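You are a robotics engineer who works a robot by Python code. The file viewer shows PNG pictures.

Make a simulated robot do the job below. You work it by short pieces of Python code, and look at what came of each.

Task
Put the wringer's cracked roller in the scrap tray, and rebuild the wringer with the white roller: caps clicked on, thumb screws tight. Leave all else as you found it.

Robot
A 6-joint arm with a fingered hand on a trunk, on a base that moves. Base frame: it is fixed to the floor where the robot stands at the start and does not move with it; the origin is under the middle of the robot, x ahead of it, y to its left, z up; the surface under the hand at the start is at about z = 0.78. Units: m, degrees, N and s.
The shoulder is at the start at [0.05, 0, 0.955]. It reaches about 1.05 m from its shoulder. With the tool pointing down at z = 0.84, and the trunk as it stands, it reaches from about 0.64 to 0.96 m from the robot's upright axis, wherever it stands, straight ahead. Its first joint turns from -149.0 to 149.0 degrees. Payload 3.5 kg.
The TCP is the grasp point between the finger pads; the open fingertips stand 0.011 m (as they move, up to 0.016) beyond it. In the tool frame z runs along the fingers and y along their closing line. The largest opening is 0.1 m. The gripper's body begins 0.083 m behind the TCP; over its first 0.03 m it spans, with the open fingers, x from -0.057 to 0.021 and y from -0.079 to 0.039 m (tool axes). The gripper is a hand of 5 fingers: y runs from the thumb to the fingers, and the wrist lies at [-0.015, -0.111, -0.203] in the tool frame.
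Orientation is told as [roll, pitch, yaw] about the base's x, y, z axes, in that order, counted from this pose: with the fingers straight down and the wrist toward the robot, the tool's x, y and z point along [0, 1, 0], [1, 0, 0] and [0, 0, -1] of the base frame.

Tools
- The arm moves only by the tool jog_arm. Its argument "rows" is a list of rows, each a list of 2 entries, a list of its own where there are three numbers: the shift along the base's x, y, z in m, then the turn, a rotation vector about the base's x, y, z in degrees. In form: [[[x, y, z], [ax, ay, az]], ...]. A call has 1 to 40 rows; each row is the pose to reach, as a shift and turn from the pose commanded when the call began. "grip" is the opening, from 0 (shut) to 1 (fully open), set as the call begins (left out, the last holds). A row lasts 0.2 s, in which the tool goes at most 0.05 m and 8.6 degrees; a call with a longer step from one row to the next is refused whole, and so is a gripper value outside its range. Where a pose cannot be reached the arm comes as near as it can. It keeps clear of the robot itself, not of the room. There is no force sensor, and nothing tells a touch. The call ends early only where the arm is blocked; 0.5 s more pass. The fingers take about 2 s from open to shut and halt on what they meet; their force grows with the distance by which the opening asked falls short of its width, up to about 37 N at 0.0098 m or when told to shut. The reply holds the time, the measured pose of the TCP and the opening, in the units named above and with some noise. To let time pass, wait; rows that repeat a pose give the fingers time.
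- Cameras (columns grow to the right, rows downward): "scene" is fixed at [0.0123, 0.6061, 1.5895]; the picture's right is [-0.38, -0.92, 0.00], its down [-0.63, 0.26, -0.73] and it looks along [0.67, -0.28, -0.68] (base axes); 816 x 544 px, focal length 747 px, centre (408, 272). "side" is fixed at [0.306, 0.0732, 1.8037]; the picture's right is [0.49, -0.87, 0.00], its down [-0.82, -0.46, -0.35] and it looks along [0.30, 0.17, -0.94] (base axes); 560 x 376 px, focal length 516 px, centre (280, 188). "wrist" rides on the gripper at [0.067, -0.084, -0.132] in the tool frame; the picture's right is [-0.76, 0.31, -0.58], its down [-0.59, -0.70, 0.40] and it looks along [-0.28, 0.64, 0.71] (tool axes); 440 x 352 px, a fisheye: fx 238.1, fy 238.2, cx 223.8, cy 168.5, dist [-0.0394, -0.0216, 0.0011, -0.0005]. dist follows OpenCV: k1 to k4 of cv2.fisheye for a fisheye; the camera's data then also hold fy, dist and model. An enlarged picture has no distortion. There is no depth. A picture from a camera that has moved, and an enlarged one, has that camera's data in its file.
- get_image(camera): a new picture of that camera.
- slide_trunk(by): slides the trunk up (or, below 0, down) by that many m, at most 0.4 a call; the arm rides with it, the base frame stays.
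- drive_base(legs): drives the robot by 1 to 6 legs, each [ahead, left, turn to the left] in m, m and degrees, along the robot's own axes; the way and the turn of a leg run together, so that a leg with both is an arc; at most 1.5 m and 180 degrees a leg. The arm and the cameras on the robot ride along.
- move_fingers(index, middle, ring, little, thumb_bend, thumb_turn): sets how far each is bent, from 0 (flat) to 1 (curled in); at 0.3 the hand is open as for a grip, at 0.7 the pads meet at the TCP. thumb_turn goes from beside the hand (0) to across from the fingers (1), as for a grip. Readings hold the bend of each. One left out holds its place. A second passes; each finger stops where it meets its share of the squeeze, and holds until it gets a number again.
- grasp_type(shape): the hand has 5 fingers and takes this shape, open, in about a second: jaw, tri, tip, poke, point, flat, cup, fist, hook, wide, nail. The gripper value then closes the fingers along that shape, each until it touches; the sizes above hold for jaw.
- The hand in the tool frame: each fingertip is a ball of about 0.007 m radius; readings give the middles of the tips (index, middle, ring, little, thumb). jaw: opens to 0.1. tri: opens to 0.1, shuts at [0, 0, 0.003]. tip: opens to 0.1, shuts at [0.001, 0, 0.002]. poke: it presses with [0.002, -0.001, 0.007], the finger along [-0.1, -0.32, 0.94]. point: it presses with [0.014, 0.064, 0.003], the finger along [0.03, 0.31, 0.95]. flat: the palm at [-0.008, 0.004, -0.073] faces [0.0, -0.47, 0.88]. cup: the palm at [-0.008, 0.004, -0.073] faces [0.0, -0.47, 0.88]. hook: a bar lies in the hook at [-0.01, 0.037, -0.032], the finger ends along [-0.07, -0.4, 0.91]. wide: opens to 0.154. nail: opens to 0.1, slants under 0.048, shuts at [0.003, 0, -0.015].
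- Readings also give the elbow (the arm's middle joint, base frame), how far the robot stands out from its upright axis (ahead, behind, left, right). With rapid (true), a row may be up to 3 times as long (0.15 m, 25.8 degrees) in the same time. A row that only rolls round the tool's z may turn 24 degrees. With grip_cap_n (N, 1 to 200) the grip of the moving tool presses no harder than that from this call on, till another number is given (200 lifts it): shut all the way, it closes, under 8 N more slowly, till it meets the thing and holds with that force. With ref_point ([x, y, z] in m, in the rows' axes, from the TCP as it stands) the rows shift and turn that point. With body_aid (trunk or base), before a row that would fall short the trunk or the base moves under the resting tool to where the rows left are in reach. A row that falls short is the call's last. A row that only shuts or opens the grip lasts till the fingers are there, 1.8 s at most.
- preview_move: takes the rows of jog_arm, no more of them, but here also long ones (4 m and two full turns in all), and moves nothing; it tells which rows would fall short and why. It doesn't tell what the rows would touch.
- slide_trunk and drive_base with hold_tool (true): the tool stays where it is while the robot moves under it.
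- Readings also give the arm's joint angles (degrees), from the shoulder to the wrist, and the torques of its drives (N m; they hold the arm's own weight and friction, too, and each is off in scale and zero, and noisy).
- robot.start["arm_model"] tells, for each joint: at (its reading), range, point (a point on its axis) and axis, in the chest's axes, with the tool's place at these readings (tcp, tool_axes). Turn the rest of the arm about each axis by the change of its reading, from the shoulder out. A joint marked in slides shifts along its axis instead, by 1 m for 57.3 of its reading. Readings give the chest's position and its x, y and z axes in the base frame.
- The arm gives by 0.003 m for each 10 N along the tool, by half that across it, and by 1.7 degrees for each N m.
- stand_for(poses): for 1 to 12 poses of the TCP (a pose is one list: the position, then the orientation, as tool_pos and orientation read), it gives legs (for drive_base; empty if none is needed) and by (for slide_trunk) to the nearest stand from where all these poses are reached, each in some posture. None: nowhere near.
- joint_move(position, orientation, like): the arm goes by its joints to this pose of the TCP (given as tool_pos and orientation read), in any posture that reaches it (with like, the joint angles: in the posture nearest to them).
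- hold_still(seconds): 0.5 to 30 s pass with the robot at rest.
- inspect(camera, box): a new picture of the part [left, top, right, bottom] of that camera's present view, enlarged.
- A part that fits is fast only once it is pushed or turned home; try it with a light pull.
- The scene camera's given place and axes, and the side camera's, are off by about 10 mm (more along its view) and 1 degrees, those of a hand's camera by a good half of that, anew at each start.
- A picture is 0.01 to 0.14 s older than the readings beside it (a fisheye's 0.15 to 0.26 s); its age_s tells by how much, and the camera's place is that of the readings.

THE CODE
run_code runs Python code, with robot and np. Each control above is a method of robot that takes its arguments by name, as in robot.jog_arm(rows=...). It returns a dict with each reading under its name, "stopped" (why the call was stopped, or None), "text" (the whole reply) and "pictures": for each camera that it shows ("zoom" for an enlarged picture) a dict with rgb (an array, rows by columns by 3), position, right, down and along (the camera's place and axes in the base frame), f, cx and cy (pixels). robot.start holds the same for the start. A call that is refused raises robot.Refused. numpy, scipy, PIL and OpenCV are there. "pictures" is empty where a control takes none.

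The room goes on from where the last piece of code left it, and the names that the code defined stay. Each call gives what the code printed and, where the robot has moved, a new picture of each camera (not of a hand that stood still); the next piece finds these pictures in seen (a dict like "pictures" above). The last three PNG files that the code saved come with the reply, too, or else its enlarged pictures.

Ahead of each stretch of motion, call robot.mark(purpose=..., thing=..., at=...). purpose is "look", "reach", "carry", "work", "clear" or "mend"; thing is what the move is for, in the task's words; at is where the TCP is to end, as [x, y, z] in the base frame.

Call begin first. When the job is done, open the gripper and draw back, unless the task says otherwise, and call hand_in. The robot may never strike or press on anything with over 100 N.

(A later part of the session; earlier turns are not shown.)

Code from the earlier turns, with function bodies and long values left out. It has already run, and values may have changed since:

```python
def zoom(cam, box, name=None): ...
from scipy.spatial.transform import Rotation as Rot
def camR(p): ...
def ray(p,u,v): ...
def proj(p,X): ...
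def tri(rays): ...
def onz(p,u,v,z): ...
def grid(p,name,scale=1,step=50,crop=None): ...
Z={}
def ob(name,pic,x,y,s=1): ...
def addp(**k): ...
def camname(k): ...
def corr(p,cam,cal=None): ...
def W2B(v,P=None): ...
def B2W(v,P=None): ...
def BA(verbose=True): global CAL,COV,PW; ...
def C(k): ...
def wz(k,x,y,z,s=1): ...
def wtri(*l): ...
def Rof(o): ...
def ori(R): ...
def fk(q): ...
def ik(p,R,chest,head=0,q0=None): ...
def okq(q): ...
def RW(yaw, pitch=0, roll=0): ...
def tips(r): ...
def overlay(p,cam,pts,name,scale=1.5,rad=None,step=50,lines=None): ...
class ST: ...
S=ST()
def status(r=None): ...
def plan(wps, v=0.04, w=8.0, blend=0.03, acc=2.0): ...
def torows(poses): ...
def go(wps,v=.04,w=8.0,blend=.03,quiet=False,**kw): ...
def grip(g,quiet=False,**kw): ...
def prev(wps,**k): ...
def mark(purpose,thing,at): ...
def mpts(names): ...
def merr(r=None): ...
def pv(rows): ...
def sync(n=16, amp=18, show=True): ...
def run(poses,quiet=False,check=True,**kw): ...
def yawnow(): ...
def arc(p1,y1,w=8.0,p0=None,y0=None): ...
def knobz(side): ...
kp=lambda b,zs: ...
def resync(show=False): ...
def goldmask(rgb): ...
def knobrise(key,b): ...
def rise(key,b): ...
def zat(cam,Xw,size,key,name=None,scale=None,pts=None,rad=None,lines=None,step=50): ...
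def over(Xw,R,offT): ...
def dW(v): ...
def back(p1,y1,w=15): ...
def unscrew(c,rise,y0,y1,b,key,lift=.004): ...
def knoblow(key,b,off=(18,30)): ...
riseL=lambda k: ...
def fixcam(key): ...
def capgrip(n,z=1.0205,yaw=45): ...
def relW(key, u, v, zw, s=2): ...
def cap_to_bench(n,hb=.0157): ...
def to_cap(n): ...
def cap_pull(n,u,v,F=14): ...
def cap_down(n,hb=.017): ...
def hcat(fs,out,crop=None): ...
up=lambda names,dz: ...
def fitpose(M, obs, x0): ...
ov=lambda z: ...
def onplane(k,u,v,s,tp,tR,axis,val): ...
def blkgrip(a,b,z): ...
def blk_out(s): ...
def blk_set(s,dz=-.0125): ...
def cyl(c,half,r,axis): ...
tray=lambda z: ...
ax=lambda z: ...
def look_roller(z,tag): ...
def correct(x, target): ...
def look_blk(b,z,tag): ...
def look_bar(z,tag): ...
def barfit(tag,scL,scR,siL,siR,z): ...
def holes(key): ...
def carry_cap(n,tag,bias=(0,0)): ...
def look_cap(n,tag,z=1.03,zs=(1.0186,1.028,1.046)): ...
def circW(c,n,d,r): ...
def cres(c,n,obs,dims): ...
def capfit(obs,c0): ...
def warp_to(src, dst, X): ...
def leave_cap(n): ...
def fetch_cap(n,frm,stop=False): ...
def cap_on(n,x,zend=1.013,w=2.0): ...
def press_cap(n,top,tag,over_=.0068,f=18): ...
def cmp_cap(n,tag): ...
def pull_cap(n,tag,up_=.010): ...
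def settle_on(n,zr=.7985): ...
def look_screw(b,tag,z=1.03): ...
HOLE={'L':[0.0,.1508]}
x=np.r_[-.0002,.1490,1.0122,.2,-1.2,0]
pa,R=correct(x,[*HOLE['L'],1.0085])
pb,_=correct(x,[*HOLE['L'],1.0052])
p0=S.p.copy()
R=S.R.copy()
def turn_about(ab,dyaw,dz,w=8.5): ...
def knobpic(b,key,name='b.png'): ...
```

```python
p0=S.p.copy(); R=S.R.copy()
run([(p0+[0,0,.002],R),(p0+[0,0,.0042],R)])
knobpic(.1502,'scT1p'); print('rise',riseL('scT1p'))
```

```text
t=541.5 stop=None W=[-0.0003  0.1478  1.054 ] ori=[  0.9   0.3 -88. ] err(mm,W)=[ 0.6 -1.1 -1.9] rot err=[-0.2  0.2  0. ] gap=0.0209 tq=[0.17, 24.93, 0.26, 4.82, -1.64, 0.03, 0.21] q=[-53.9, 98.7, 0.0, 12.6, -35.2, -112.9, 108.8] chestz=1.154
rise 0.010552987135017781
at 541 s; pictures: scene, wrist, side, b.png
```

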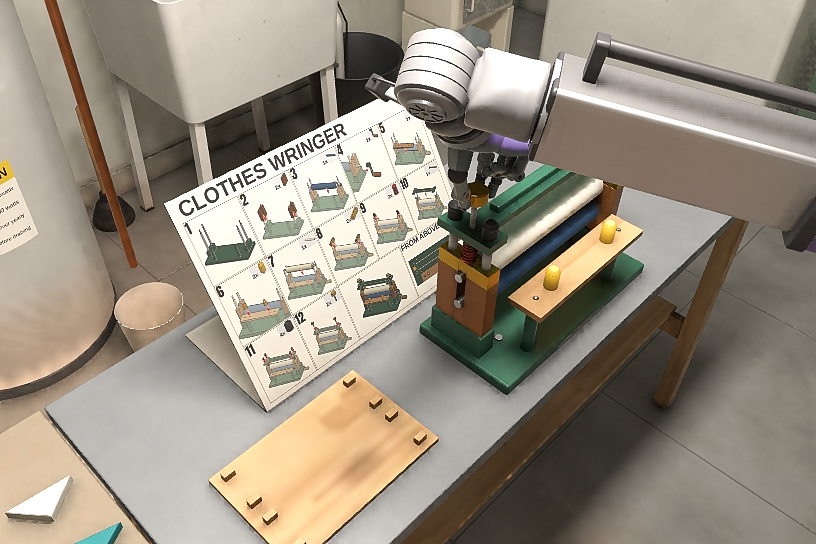

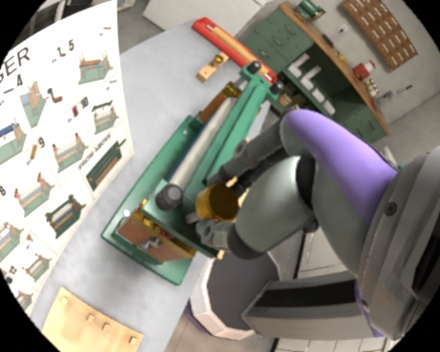

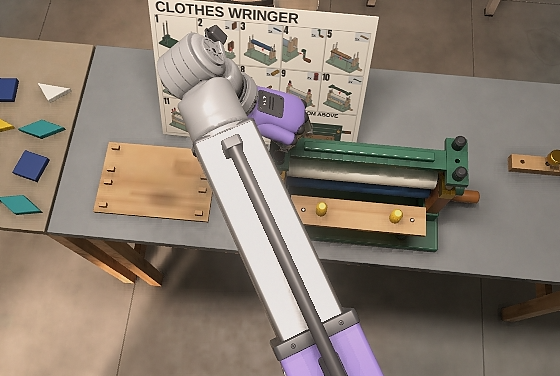

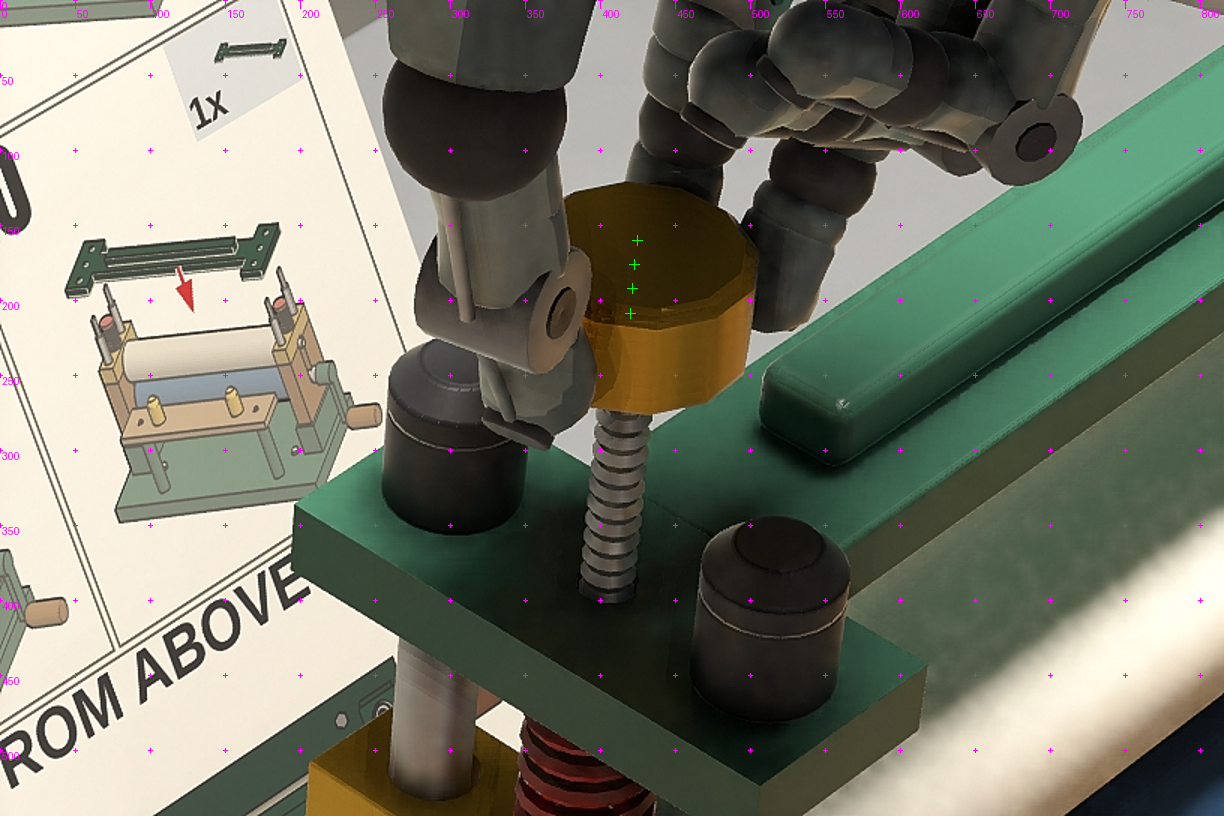

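```python
def backposes(p1,y1,w=15):
    y0=yawnow(); sg=np.sign(y1-y0); ys=[y0+sg*4,y0+sg*12]; rest=abs(y1-ys[-1])-12
    n=int(np.ceil(rest/w)); ys+=list(ys[-1]+sg*rest*np.arange(1,n+1)/n); ys+=[y1-sg*4,y1]
    return [((S.p+p1)/2,RW(ys[0]))]+[(p1,RW(y)) for y in ys[1:]]
def stroke(b,rs,y0,y1,f=20,g=.15,dz=None):
    c=W2B([0,b,1.0455+rs]); dz=-.003*abs(y1-y0)/360 if dz is None else dz
    try: run([(S.p,S.R)]+backposes(c,y0),quiet=True,grip=.46)
    except robot.Refused as e:
        print('refused',e); run([(S.p,S.R)]+arc(c,y0,w=8.5),quiet=True,grip=.46)
    resync(); S.R=Rot.from_matrix(S.R).as_matrix()
    run([(S.p,S.R)]+arc(c+[0,0,dz],y1,w=8.5),grip=g,grip_cap_n=f); resync()
```

```text
at 541 s; pictures: none, as the robot has not moved
```

```python
mark('work','left thumb screw',W2B([0,.1505,1.0455]))
rs=.0098
for k in (2,3,4):
    stroke(.1505,rs,81,-88)
    knobpic(.1502,f'scT{k}'); m=riseL(f'scT{k}'); rs-=.00141; print(k,'rise',round(m,4),'expected',round(rs,4),[S.r['fingertips'][j] for j in (0,1,4)])
    if abs(m-rs)>.002: break
```

```text
t=551.9 stop=None W=[-0.0003  0.151   1.0531] ori=[ -0.2   0.1 -88.1] err(mm,W)=[-0.3  0.5 -0.8] rot err=[ 0.   0.2 -0.1] gap=0.021 tq=[-1.67, 22.36, 0.15, 4.75, -0.77, -0.02, 0.1] q=[-53.9, 98.6, 0.0, 12.9, -35.0, -113.9, 108.4] chestz=1.1534
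2 rise 0.0081 expected 0.0084 [[0.0095, 0.017, 0.0041], [-0.0095, 0.0174, 0.0049], [-0.0002, -0.0225, 0.0028]]
t=562.7 stop=None W=[0.0012 0.1503 1.0513] ori=[ -0.2  -0.1 -88. ] err(mm,W)=[ 1.2 -0.2 -1.2] rot err=[-0.2  0.1  0. ] gap=0.024 tq=[-1.43, 21.99, 0.06, -1.8, -0.53, -1.16, 0.0] q=[-54.0, 98.4, 0.0, 12.9, -35.3, -113.7, 108.5] chestz=1.1537
3 rise 0.0071 expected 0.007 [[0.0094, 0.0176, 0.0044], [-0.008, 0.0189, 0.0035], [0.0011, -0.02, 0.0019]]
t=572.8 stop=None W=[0.0002 0.1497 1.0509] ori=[  0.3   0.2 -88.4] err(mm,W)=[ 0.2 -0.8 -0.2] rot err=[ 0.3 -0.2 -0.4] gap=0.0204 tq=[-2.17, 20.32, -0.33, 3.5, -0.13, -0.47, 0.01] q=[-54.0, 98.3, 0.0, 12.9, -35.0, -113.5, 109.1] chestz=1.1539
4 rise 0.0054 expected 0.0056 [[0.0089, 0.0167, 0.0041], [-0.01, 0.017, 0.0038], [0.0003, -0.021, 0.0029]]
at 573 s; pictures: scene, wrist, side, b.png
```

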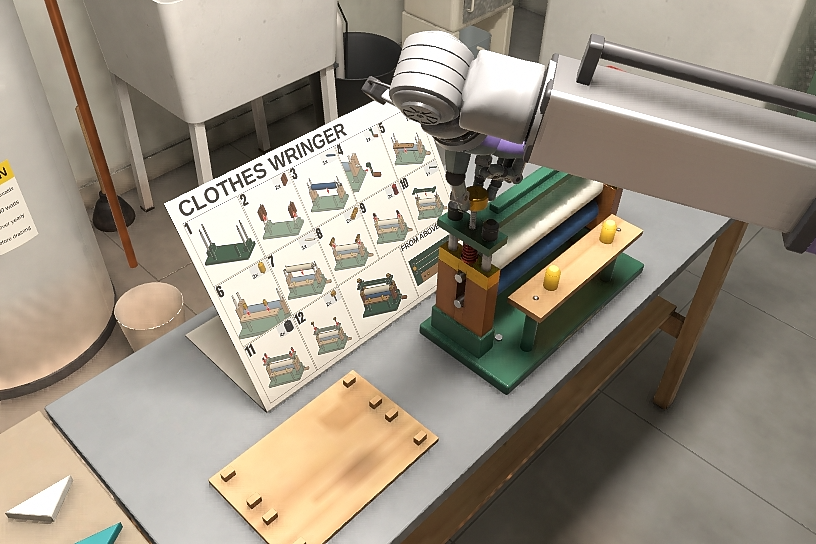

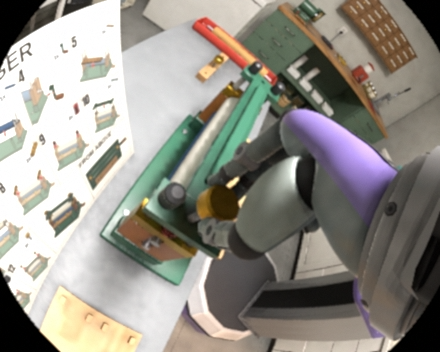

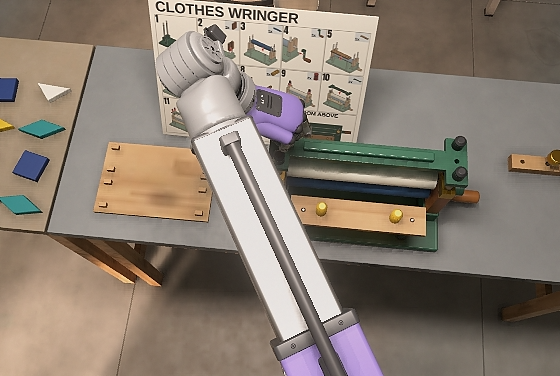

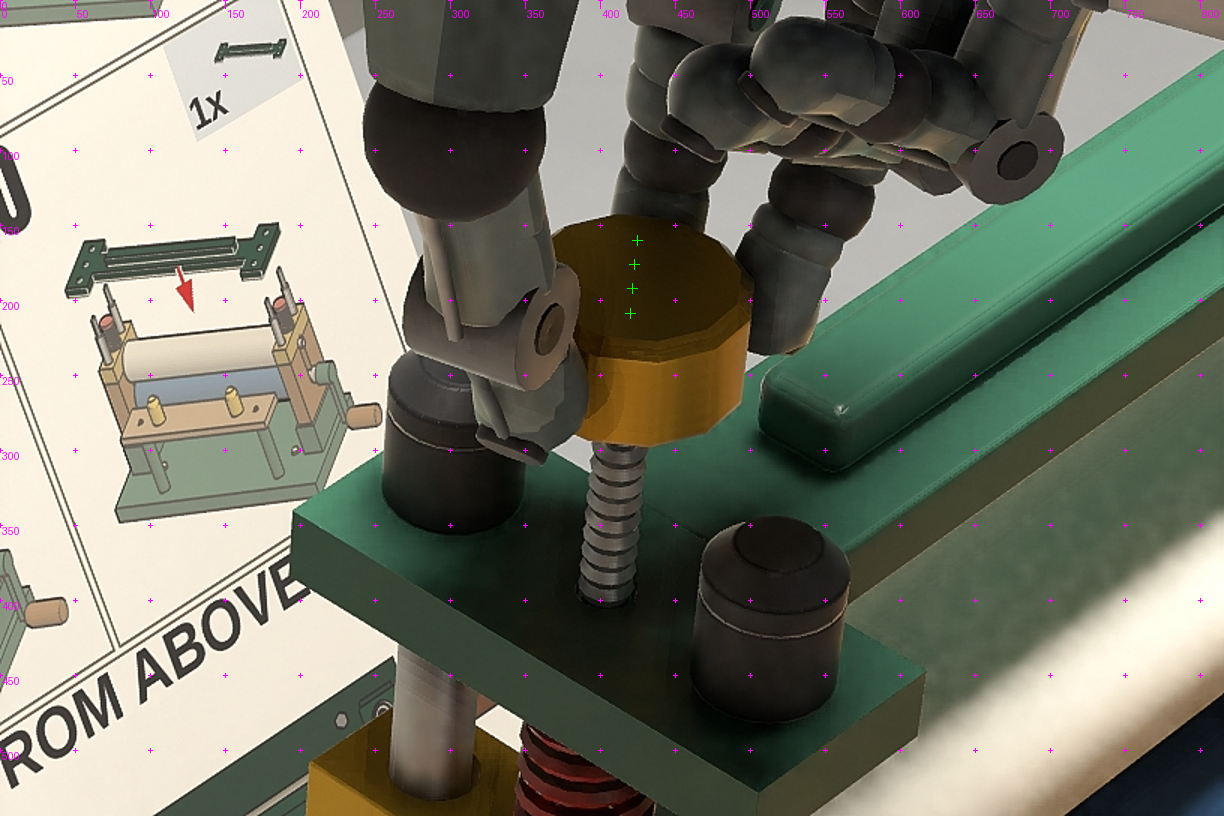

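```python
for k in (5,6,7):
    stroke(.1505,rs,81,-88)
    knobpic(.1502,f'scT{k}'); m=riseL(f'scT{k}'); rs-=.00141; print(k,'rise',round(m,4),'expected',round(rs,4),[S.r['fingertips'][j] for j in (0,1,4)])
    if abs(m-rs)>.002: break
```

```text
t=582.9 stop=None W=[-0.0007  0.1501  1.0507] ori=[  0.1   0.  -88. ] err(mm,W)=[-0.7 -0.4  1. ] rot err=[ 0.  -0.1  0. ] gap=0.0211 tq=[-1.23, 17.39, 0.55, 3.09, 0.0, -0.22, 0.06] q=[-54.0, 98.2, 0.0, 12.8, -35.1, -113.2, 108.7] chestz=1.1539
5 rise 0.0036 expected 0.0042 [[0.0084, 0.0174, 0.0038], [-0.0101, 0.0175, 0.0036], [0.0002, -0.021, 0.0034]]
t=592.6 stop=None W=[0.0006 0.1507 1.0487] ori=[  0.5   0.1 -88.1] err(mm,W)=[0.6 0.2 0.4] rot err=[ 0.3 -0.4 -0.1] gap=0.0212 tq=[-2.42, 17.96, 0.36, 2.58, 0.26, -0.3, 0.08] q=[-54.0, 98.1, 0.0, 12.8, -35.1, -113.0, 109.0] chestz=1.1539
6 rise 0.0029 expected 0.0028 [[0.009, 0.0181, 0.0037], [-0.0074, 0.0179, 0.0051], [0.0009, -0.0212, 0.0035]]
t=602.2 stop=None W=[0.0007 0.1497 1.0469] ori=[  0.6  -0.2 -88.3] err(mm,W)=[ 0.7 -0.8  0.1] rot err=[ 0.1 -0.6 -0.3] gap=0.0224 tq=[-2.28, 18.88, 0.24, 1.43, 0.03, -0.33, -0.11] q=[-54.0, 98.0, 0.0, 12.8, -35.2, -113.0, 109.4] chestz=1.154
7 rise 0.0012 expected 0.0013 [[0.0093, 0.017, 0.0033], [-0.0077, 0.0182, 0.0042], [0.0013, -0.0211, 0.0021]]
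at 602 s; pictures: scene, wrist, side, b.png
```

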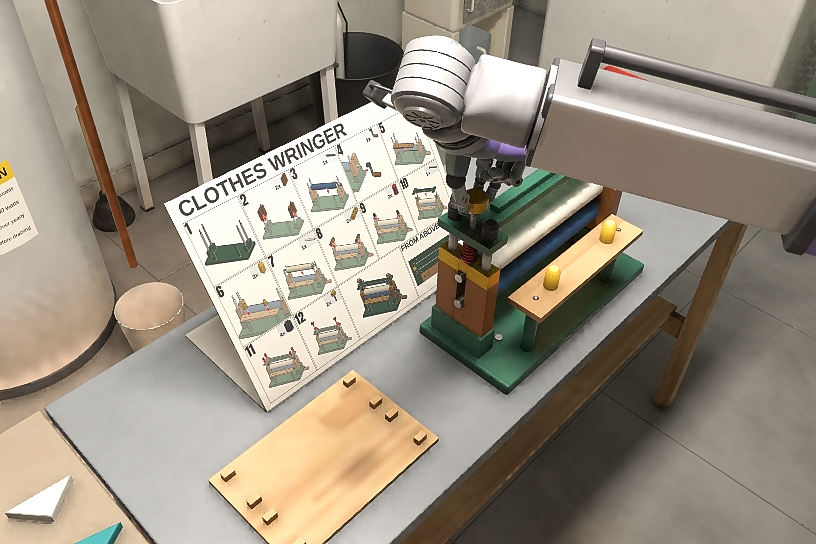

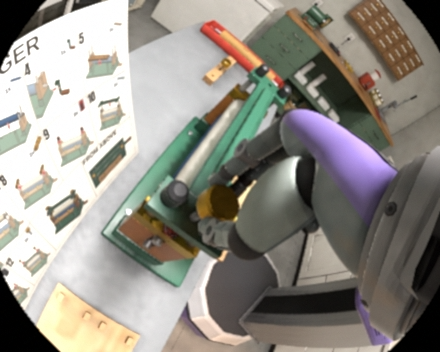

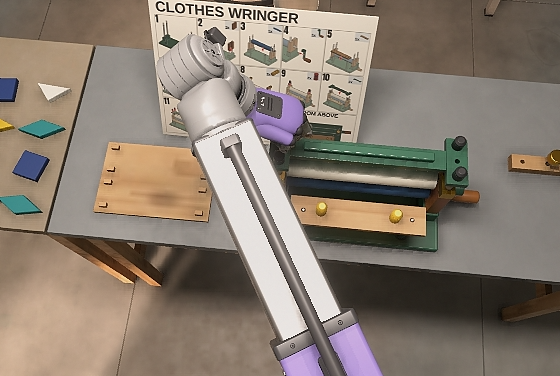

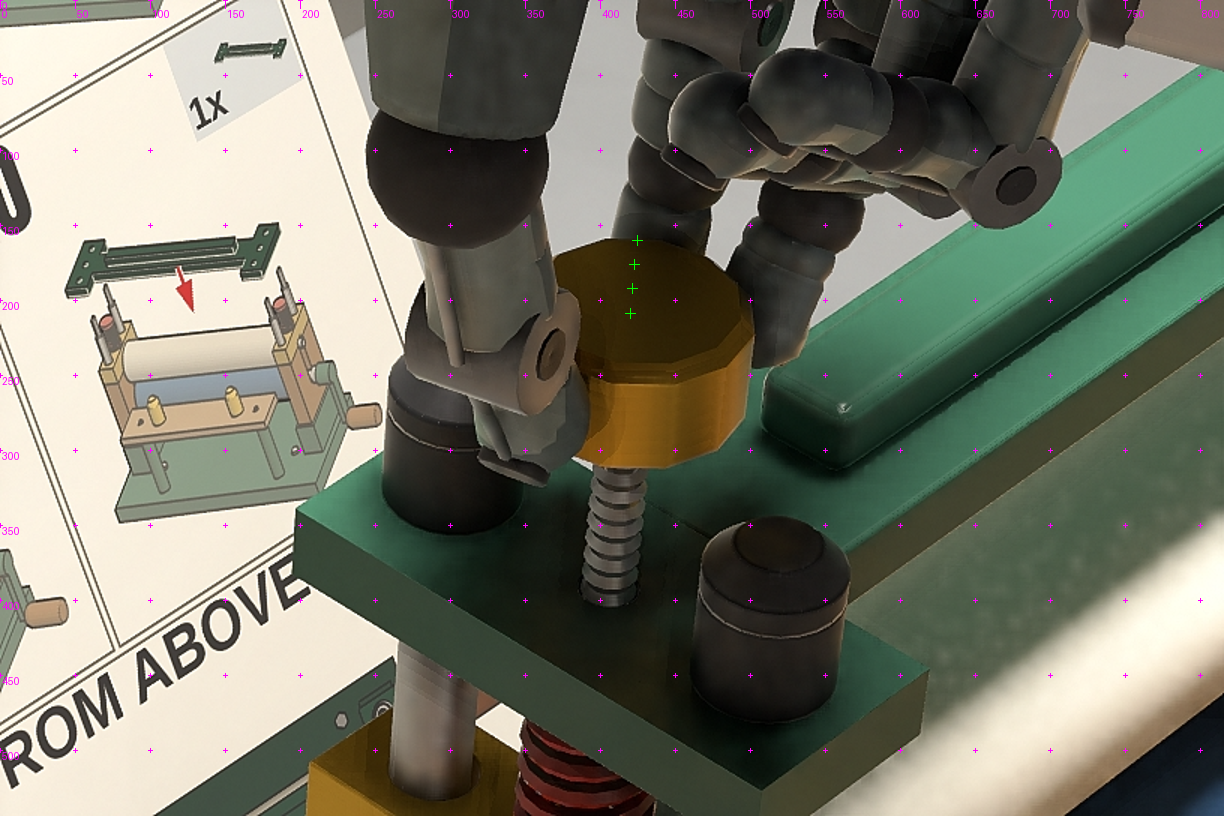

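```python
stroke(.1505,rs,81,-50,f=200,g=.2)
knobpic(.1502,'scT8'); print('rise',riseL('scT8'),[S.r['fingertips'][j] for j in (0,1,4)])
zat('wrist',[0,.1505,1.05],90,'wT8','c.png')
```

```text
t=611.2 stop=None W=[0.0005 0.1503 1.0454] ori=[  0.5  -0.4 -49.7] err(mm,W)=[ 0.5 -0.2 -0.3] rot err=[ 0.3 -0.6  0.3] gap=0.0247 tq=[-1.48, 17.39, 0.03, 4.18, -0.38, 0.28, 0.1] q=[-54.2, 98.7, 0.0, 8.6, -36.6, -90.9, 77.6] chestz=1.1539
Traceback (most recent call last):
  File "code171", line 3, in <module>
    knobpic(.1502,'scT8'); print('rise',riseL('scT8'),[S.r['fingertips'][j] for j in (0,1,4)])
                                        ~~~~~^^^^^^^^
  File "code45", line 8, in <lambda>
    riseL=lambda k: knoblow(k,.1502)-bL
                    ~~~~~~~^^^^^^^^^
  File "code45", line 6, in knoblow
    return (rows.max()-v0)/(v1-v0)*.01
            ~~~~~~~~^^
ValueError: zero-size array to reduction operation maximum which has no identity
at 611 s; pictures: scene, wrist, side, b.png
```

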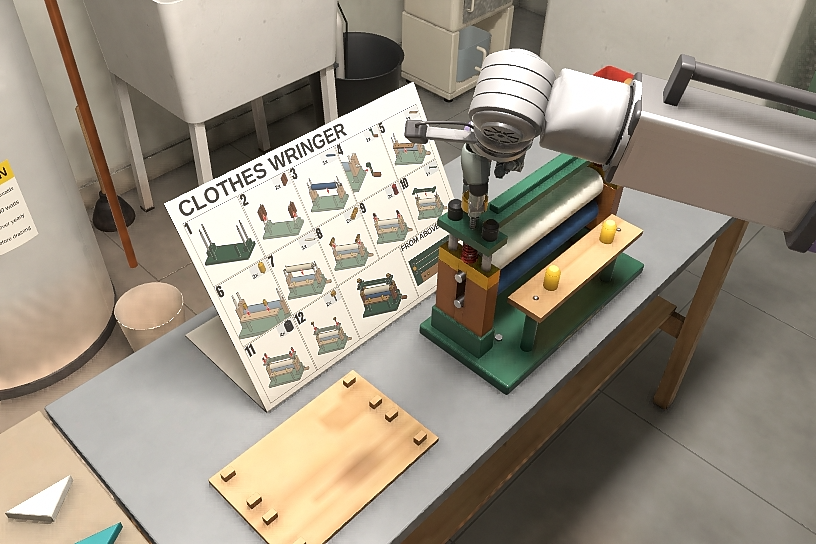

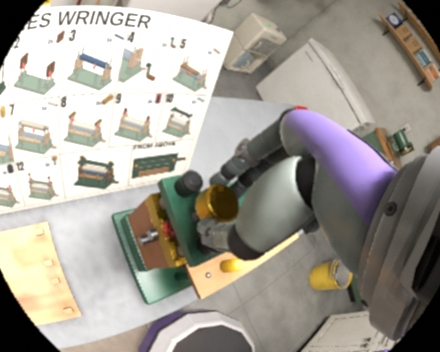

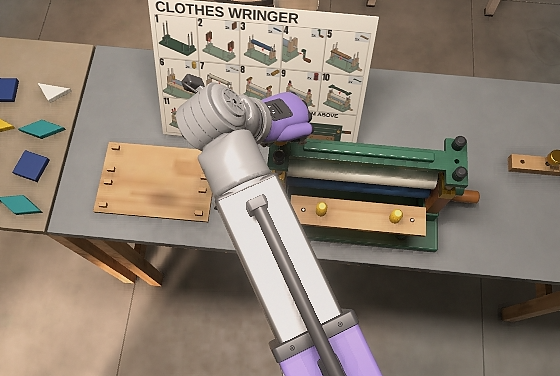

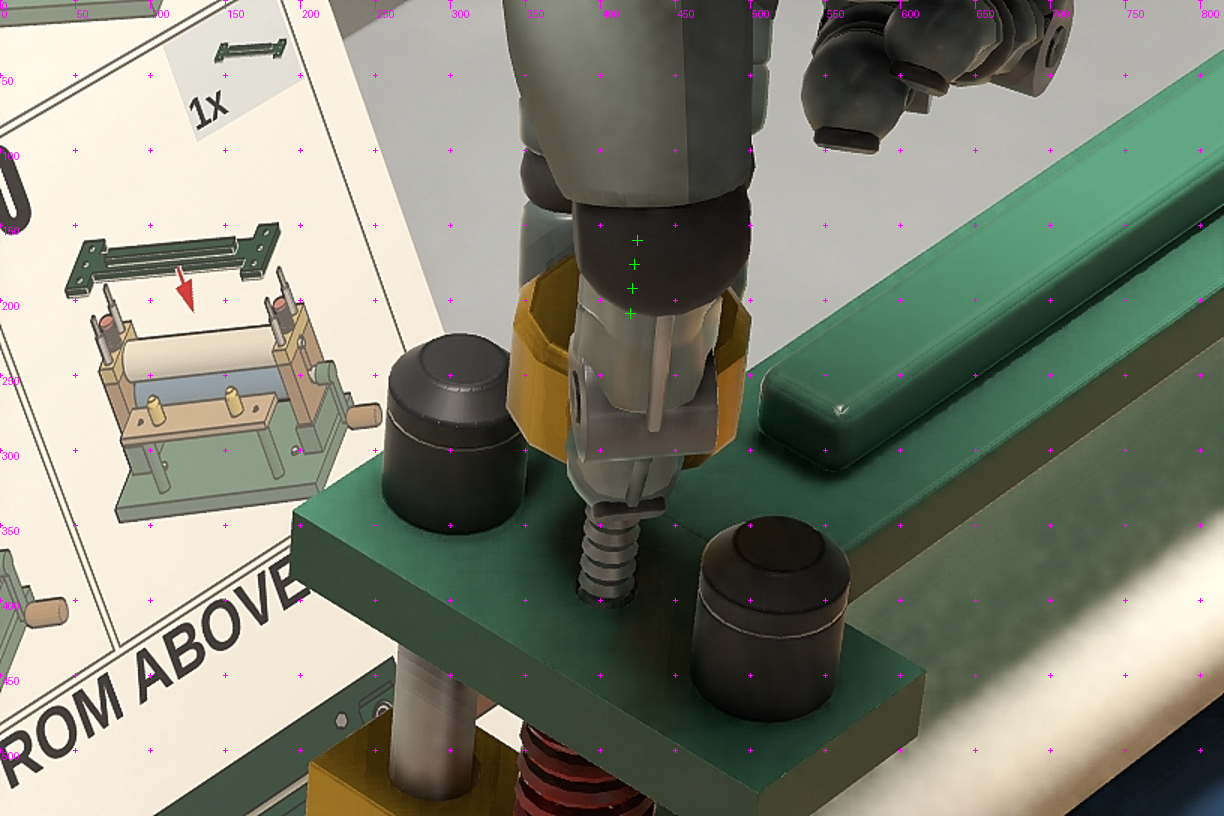

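```python
def headpic(b,key,name): zat('wrist',[0,b,1.05],70,key,name)
headpic(.1505,'wT8a','c1.png')
run(arc(S.p+[0,0,-.0003],-88,w=8.5)); resync()
print([S.r['fingertips'][j] for j in (0,1,4)])
headpic(.1505,'wT8b','c2.png'); hcat(['c1.png','c2.png'],'c.png',(100,100,780,780))
knobpic(.1502,'scT8'); print('rise',riseL('scT8'))
```

```text
t=612.9 stop=None W=[0.0006 0.1503 1.0458] ori=[  0.    0.  -88.4] err(mm,W)=[ 1.  -0.2  0.6] rot err=[ 0.   0.  -0.4] gap=0.023 tq=[-0.88, 18.45, 0.38, 2.18, -0.1, -0.3, -0.01] q=[-54.0, 97.8, 0.0, 12.9, -35.0, -113.4, 109.2] chestz=1.154
[[0.0088, 0.0185, 0.0043], [-0.008, 0.0187, 0.0047], [0.0003, -0.0216, 0.0025]]
rise -6.671919192083667e-05
at 613 s; pictures: scene, wrist, side, c.png, b.png
```

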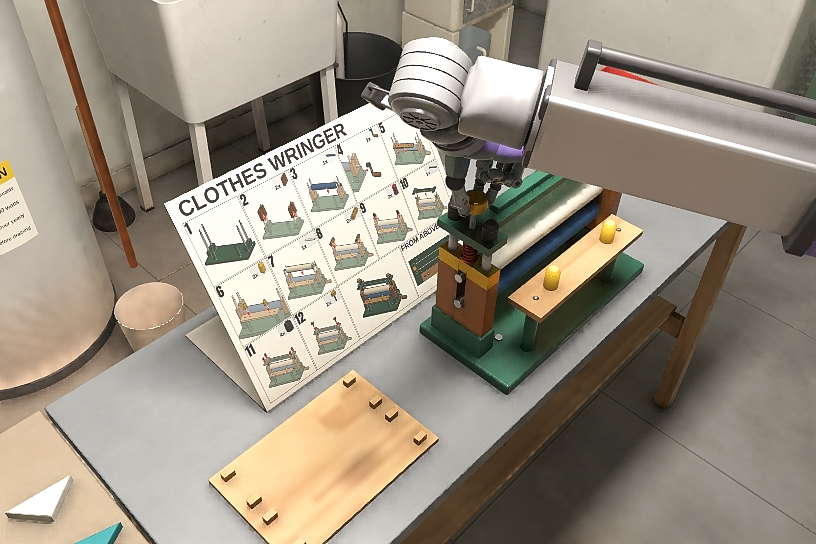

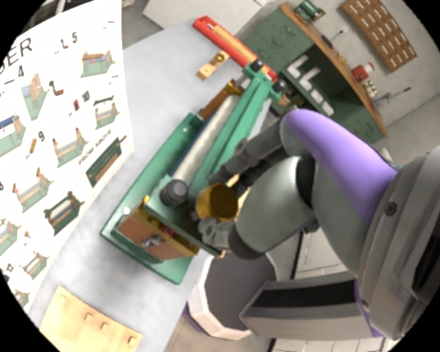

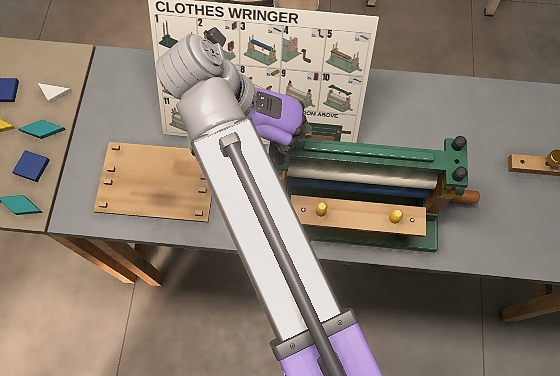

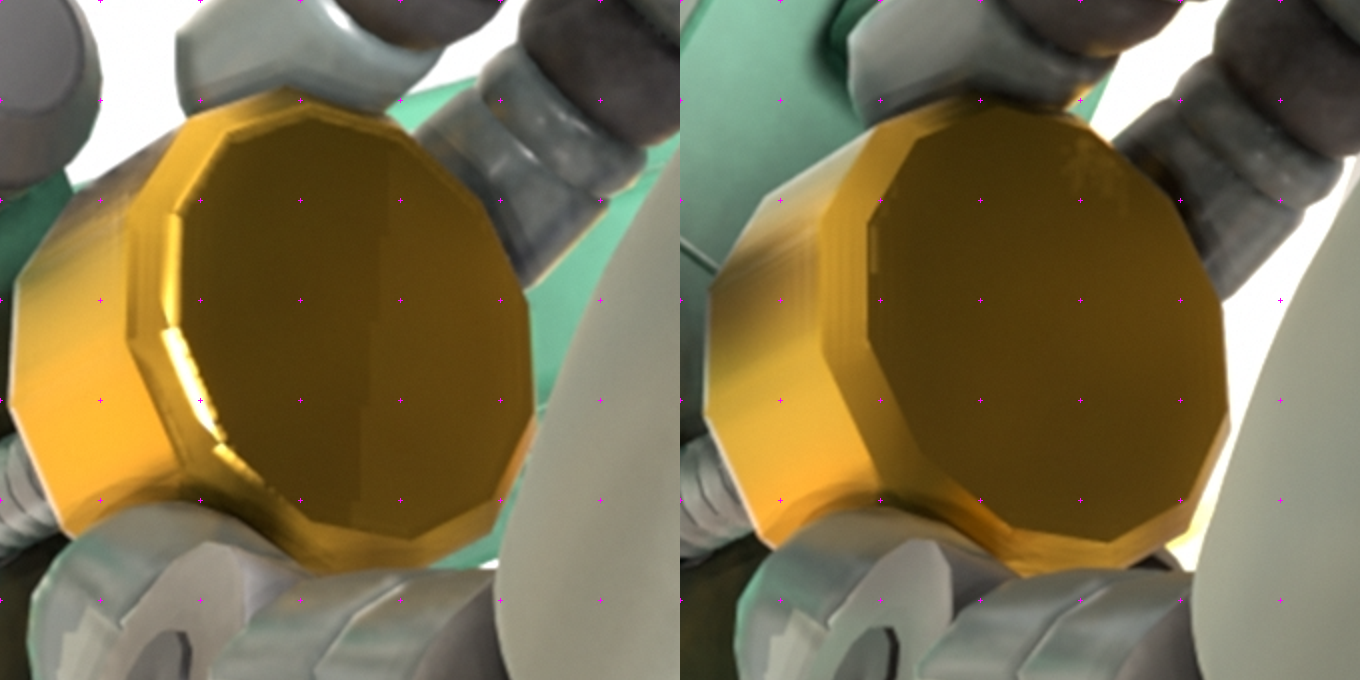

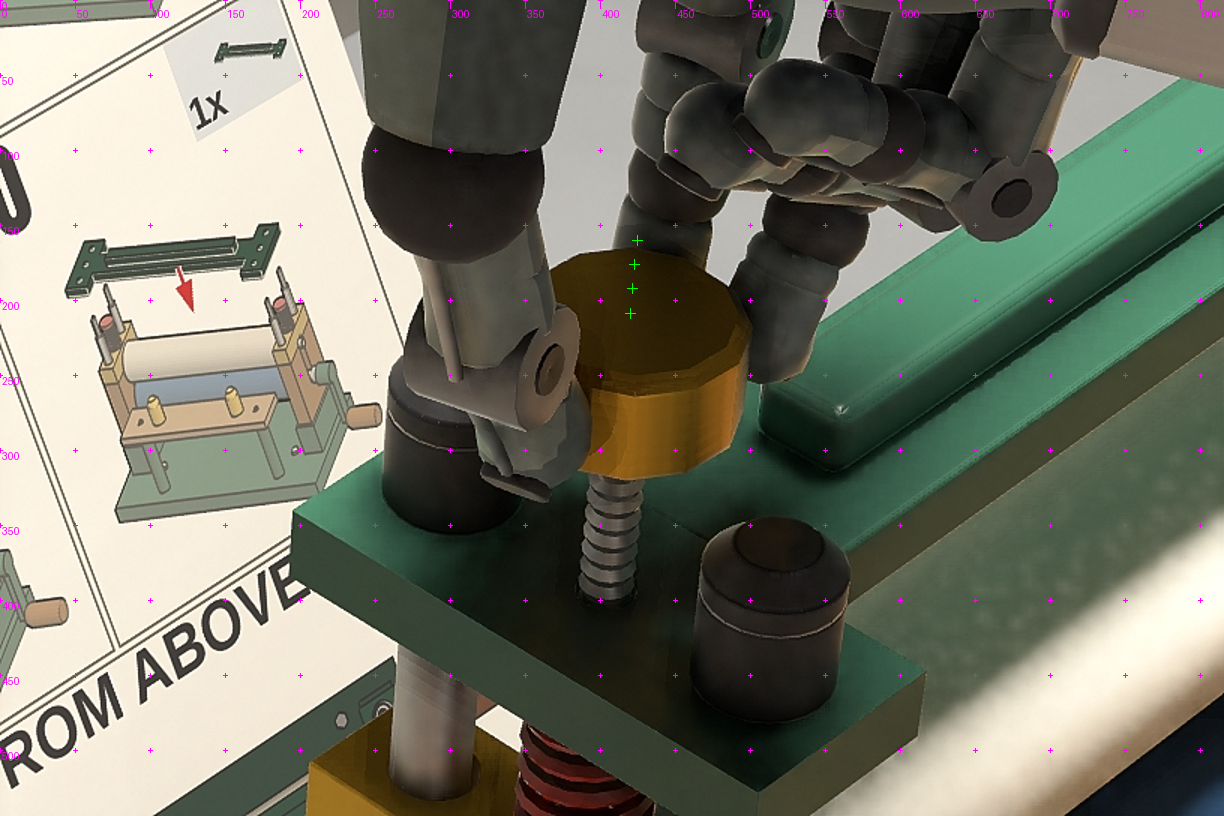

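```python
def feel(tag=''):
    r=S.r; print(tag,'yaw',round(yawnow(),1),'j7',r['joint torques'][6],'j5',r['joint torques'][4],'j6',r['joint torques'][5],'tips x',[r['fingertips'][j][0] for j in (0,1,4)],'gap',r['finger_gap'])
stroke(.1505,0.0,81,36,f=200,g=.2); feel()
headpic(.1505,'wT9a','c1.png')
run(arc(S.p+[0,0,-.0003],-4,w=8.5)); resync(); feel()
headpic(.1505,'wT9b','c2.png'); hcat(['c1.png','c2.png'],'c.png',(100,100,780,780))
knobpic(.1502,'scT9')
```

```text
t=620.0 stop=None W=[0.0001 0.1511 1.0441] ori=[ 0.5  0.1 36. ] err(mm,W)=[ 0.1  0.6 -1. ] rot err=[0.2 0.5 0. ] gap=0.0232 tq=[-1.94, 18.55, 0.42, 0.91, 0.56, 0.33, 0.27] q=[-40.6, 99.6, 0.0, 5.3, 12.8, -64.8, -20.5] chestz=1.1539
 yaw 36.0 j7 0.27 j5 0.56 j6 0.33 tips x [0.0106, -0.0089, -0.0015] gap 0.0232
t=621.7 stop=None W=[0.0006 0.151  1.0438] ori=[ 0.1  0.  -3.4] err(mm,W)=[ 0.7  0.4 -1. ] rot err=[0.1 0.  0.6] gap=0.0223 tq=[0.26, 17.55, 0.5, 3.76, -0.22, 0.8, 0.22] q=[-48.4, 99.6, 0.0, 5.1, -18.1, -67.1, 30.8] chestz=1.1539
 yaw -3.4 j7 0.22 j5 -0.22 j6 0.8 tips x [0.0085, -0.0089, -0.0022] gap 0.0223
at 622 s; pictures: scene, wrist, side, c.png, b.png
```

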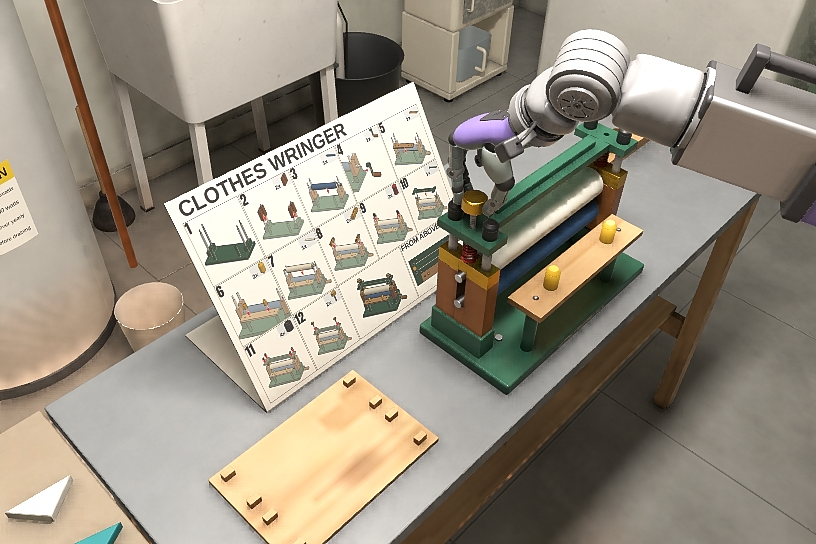

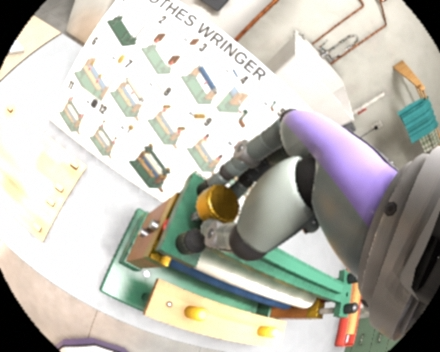

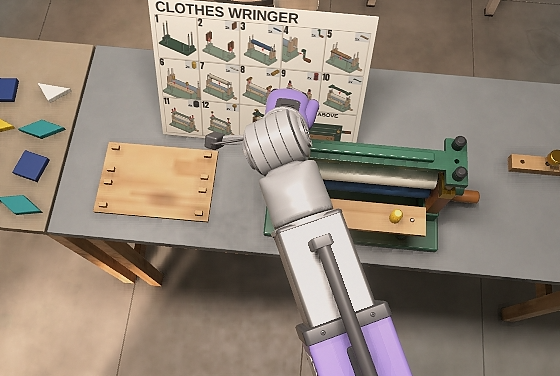

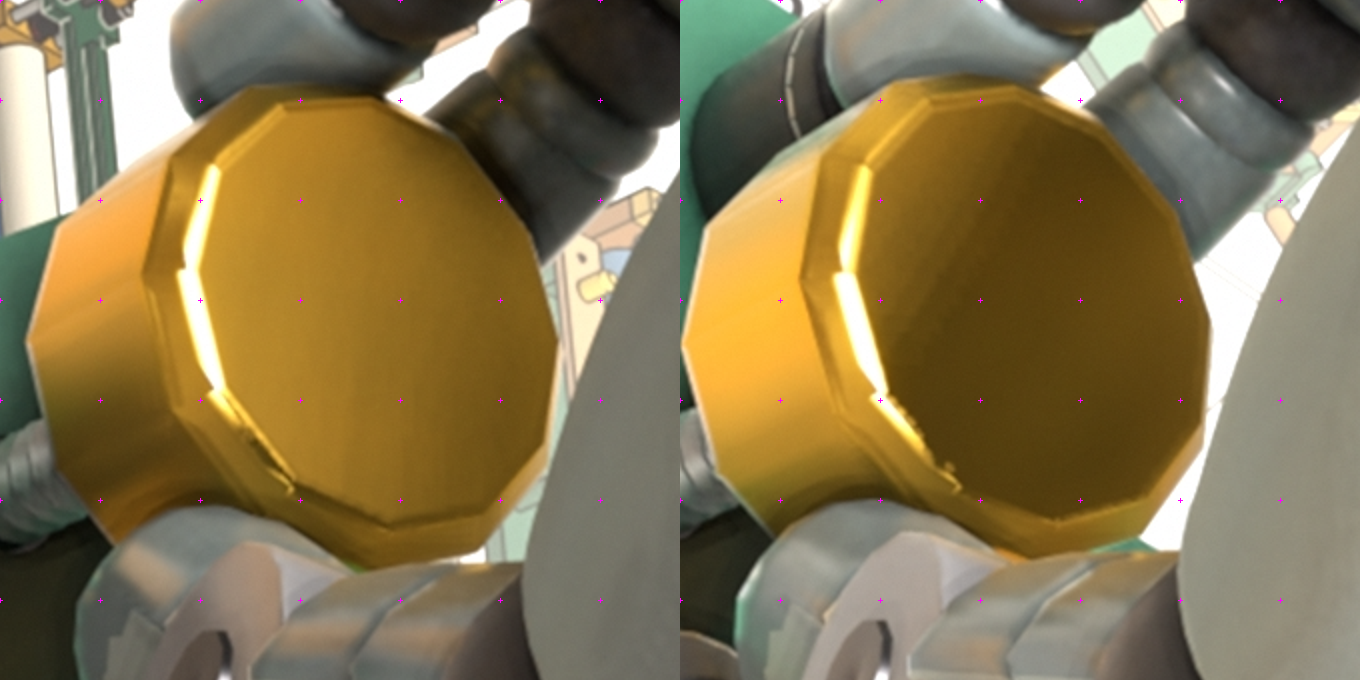

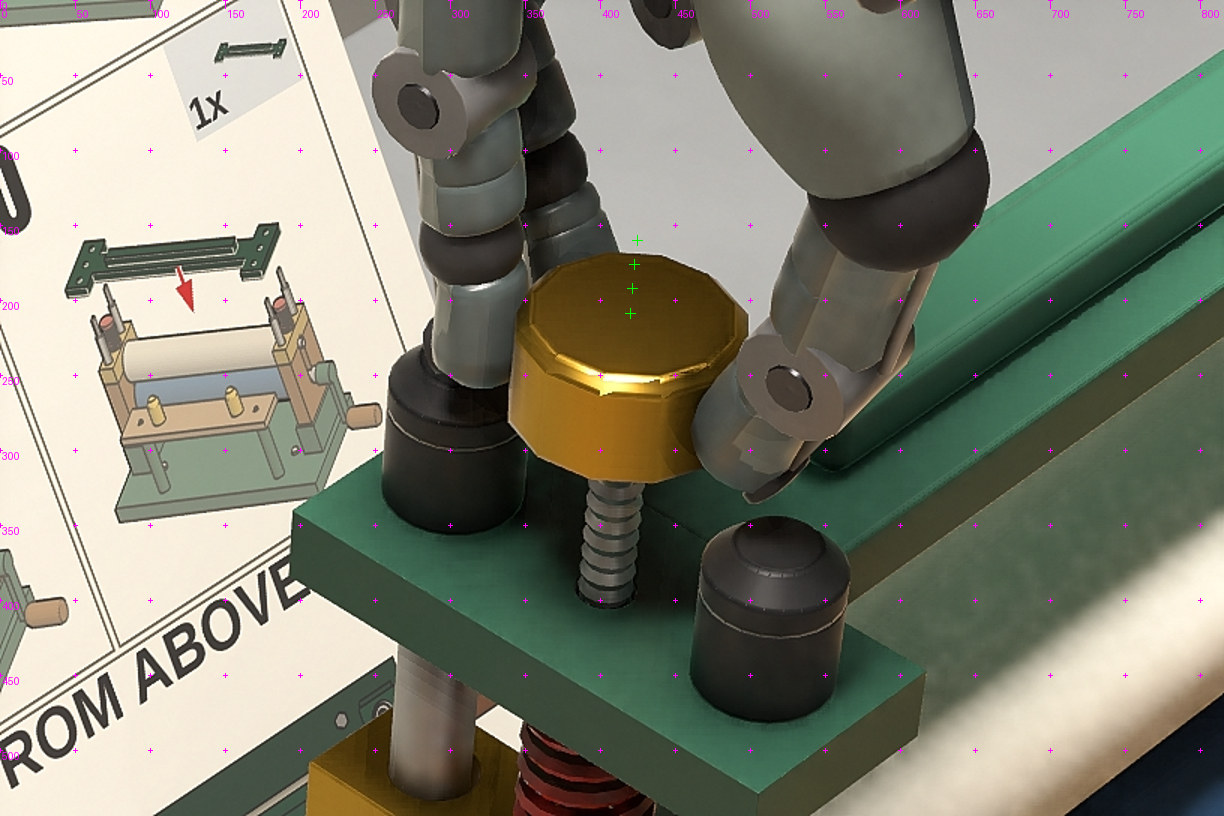

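```python
def step(b,dy,tag,prev):
    run(arc(S.p+[0,0,-.0001],yawnow()+dy,w=7)); resync(); feel()
    headpic(b,'w'+tag,'c2.png'); overlay(Z['w'+prev],'wrist',None,'c1.png',2,None,50,None); hcat(['c1.png','c2.png'],'c.png',(100,100,780,780))
    knobpic(np.sign(b)*.1502,'sc'+tag,'d2.png'); overlay(Z['sc'+prev],'scene',None,'d1.png',1.5,None,50,None); hcat(['d1.png','d2.png'],'b.png',(380,150,900,700))
Z['scT9b']=Z['scT9']
step(.1505,-20,'T9c','T9b')
```

```text
t=623.1 stop=None W=[0.0009 0.1519 1.0443] ori=[ -0.1   0.2 -23.7] err(mm,W)=[ 0.9  1.3 -0.5] rot err=[-0.1  0.2 -0.3] gap=0.0227 tq=[0.74, 17.37, 0.44, -3.5, -1.02, -0.9, 0.07] q=[-51.7, 99.4, 0.0, 6.3, -29.1, -76.4, 53.1] chestz=1.1529
 yaw -23.7 j7 0.07 j5 -1.02 j6 -0.9 tips x [0.0085, -0.009, 0.003] gap 0.0227
at 623 s; pictures: scene, wrist, side, c.png, b.png
```

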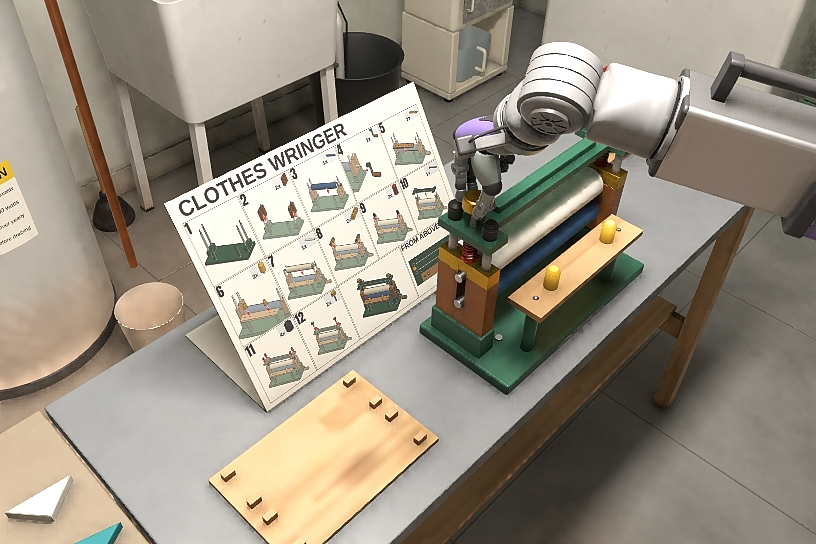

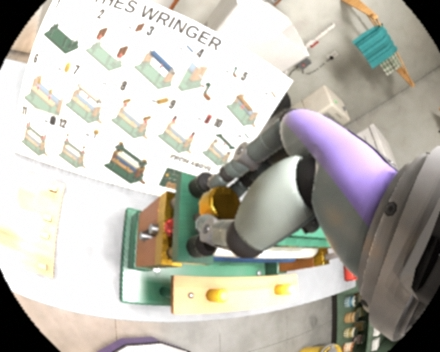

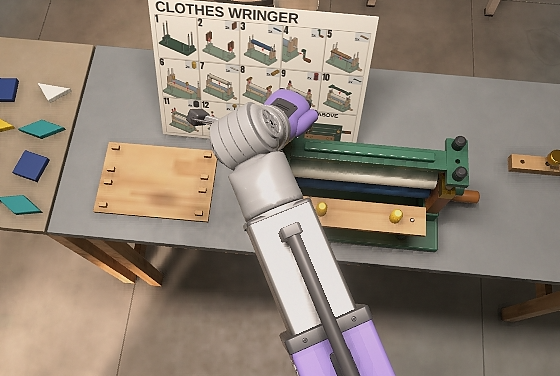

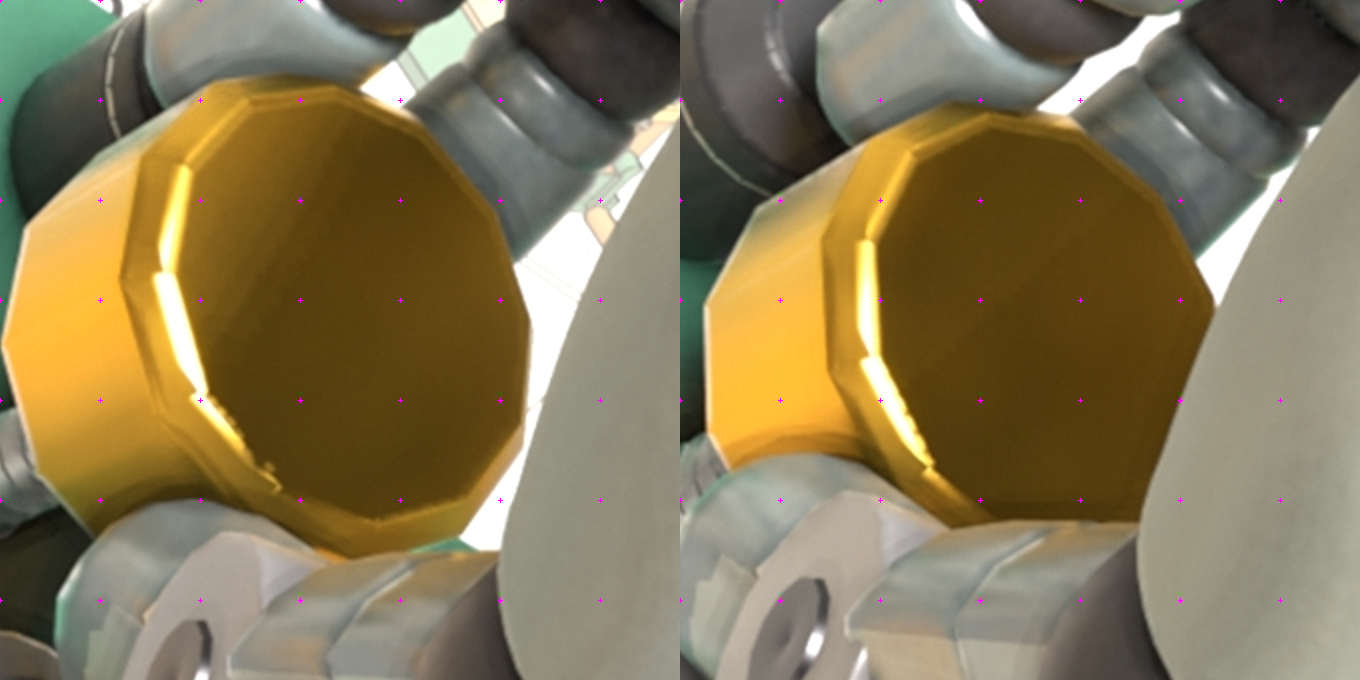

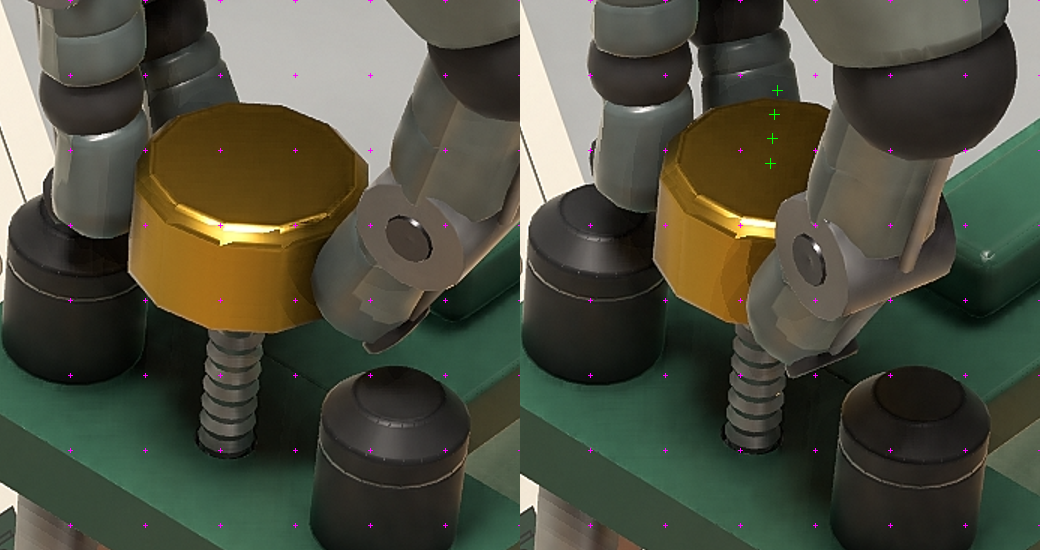

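```python
step(.1505,-15,'T9d','T9c')
```

```text
t=624.4 stop=None W=[0.0011 0.1516 1.0439] ori=[  0.2  -0.4 -38.4] err(mm,W)=[ 1.1  1.1 -0.5] rot err=[ 0.1 -0.4  0.3] gap=0.0236 tq=[0.32, 16.75, 0.66, -1.79, -0.83, -1.08, 0.05] q=[-53.5, 99.0, 0.0, 7.5, -34.4, -84.4, 67.6] chestz=1.1529
 yaw -38.4 j7 0.05 j5 -0.83 j6 -1.08 tips x [0.0085, -0.009, 0.0006] gap 0.0236
at 624 s; pictures: scene, wrist, side, c.png, b.png
```

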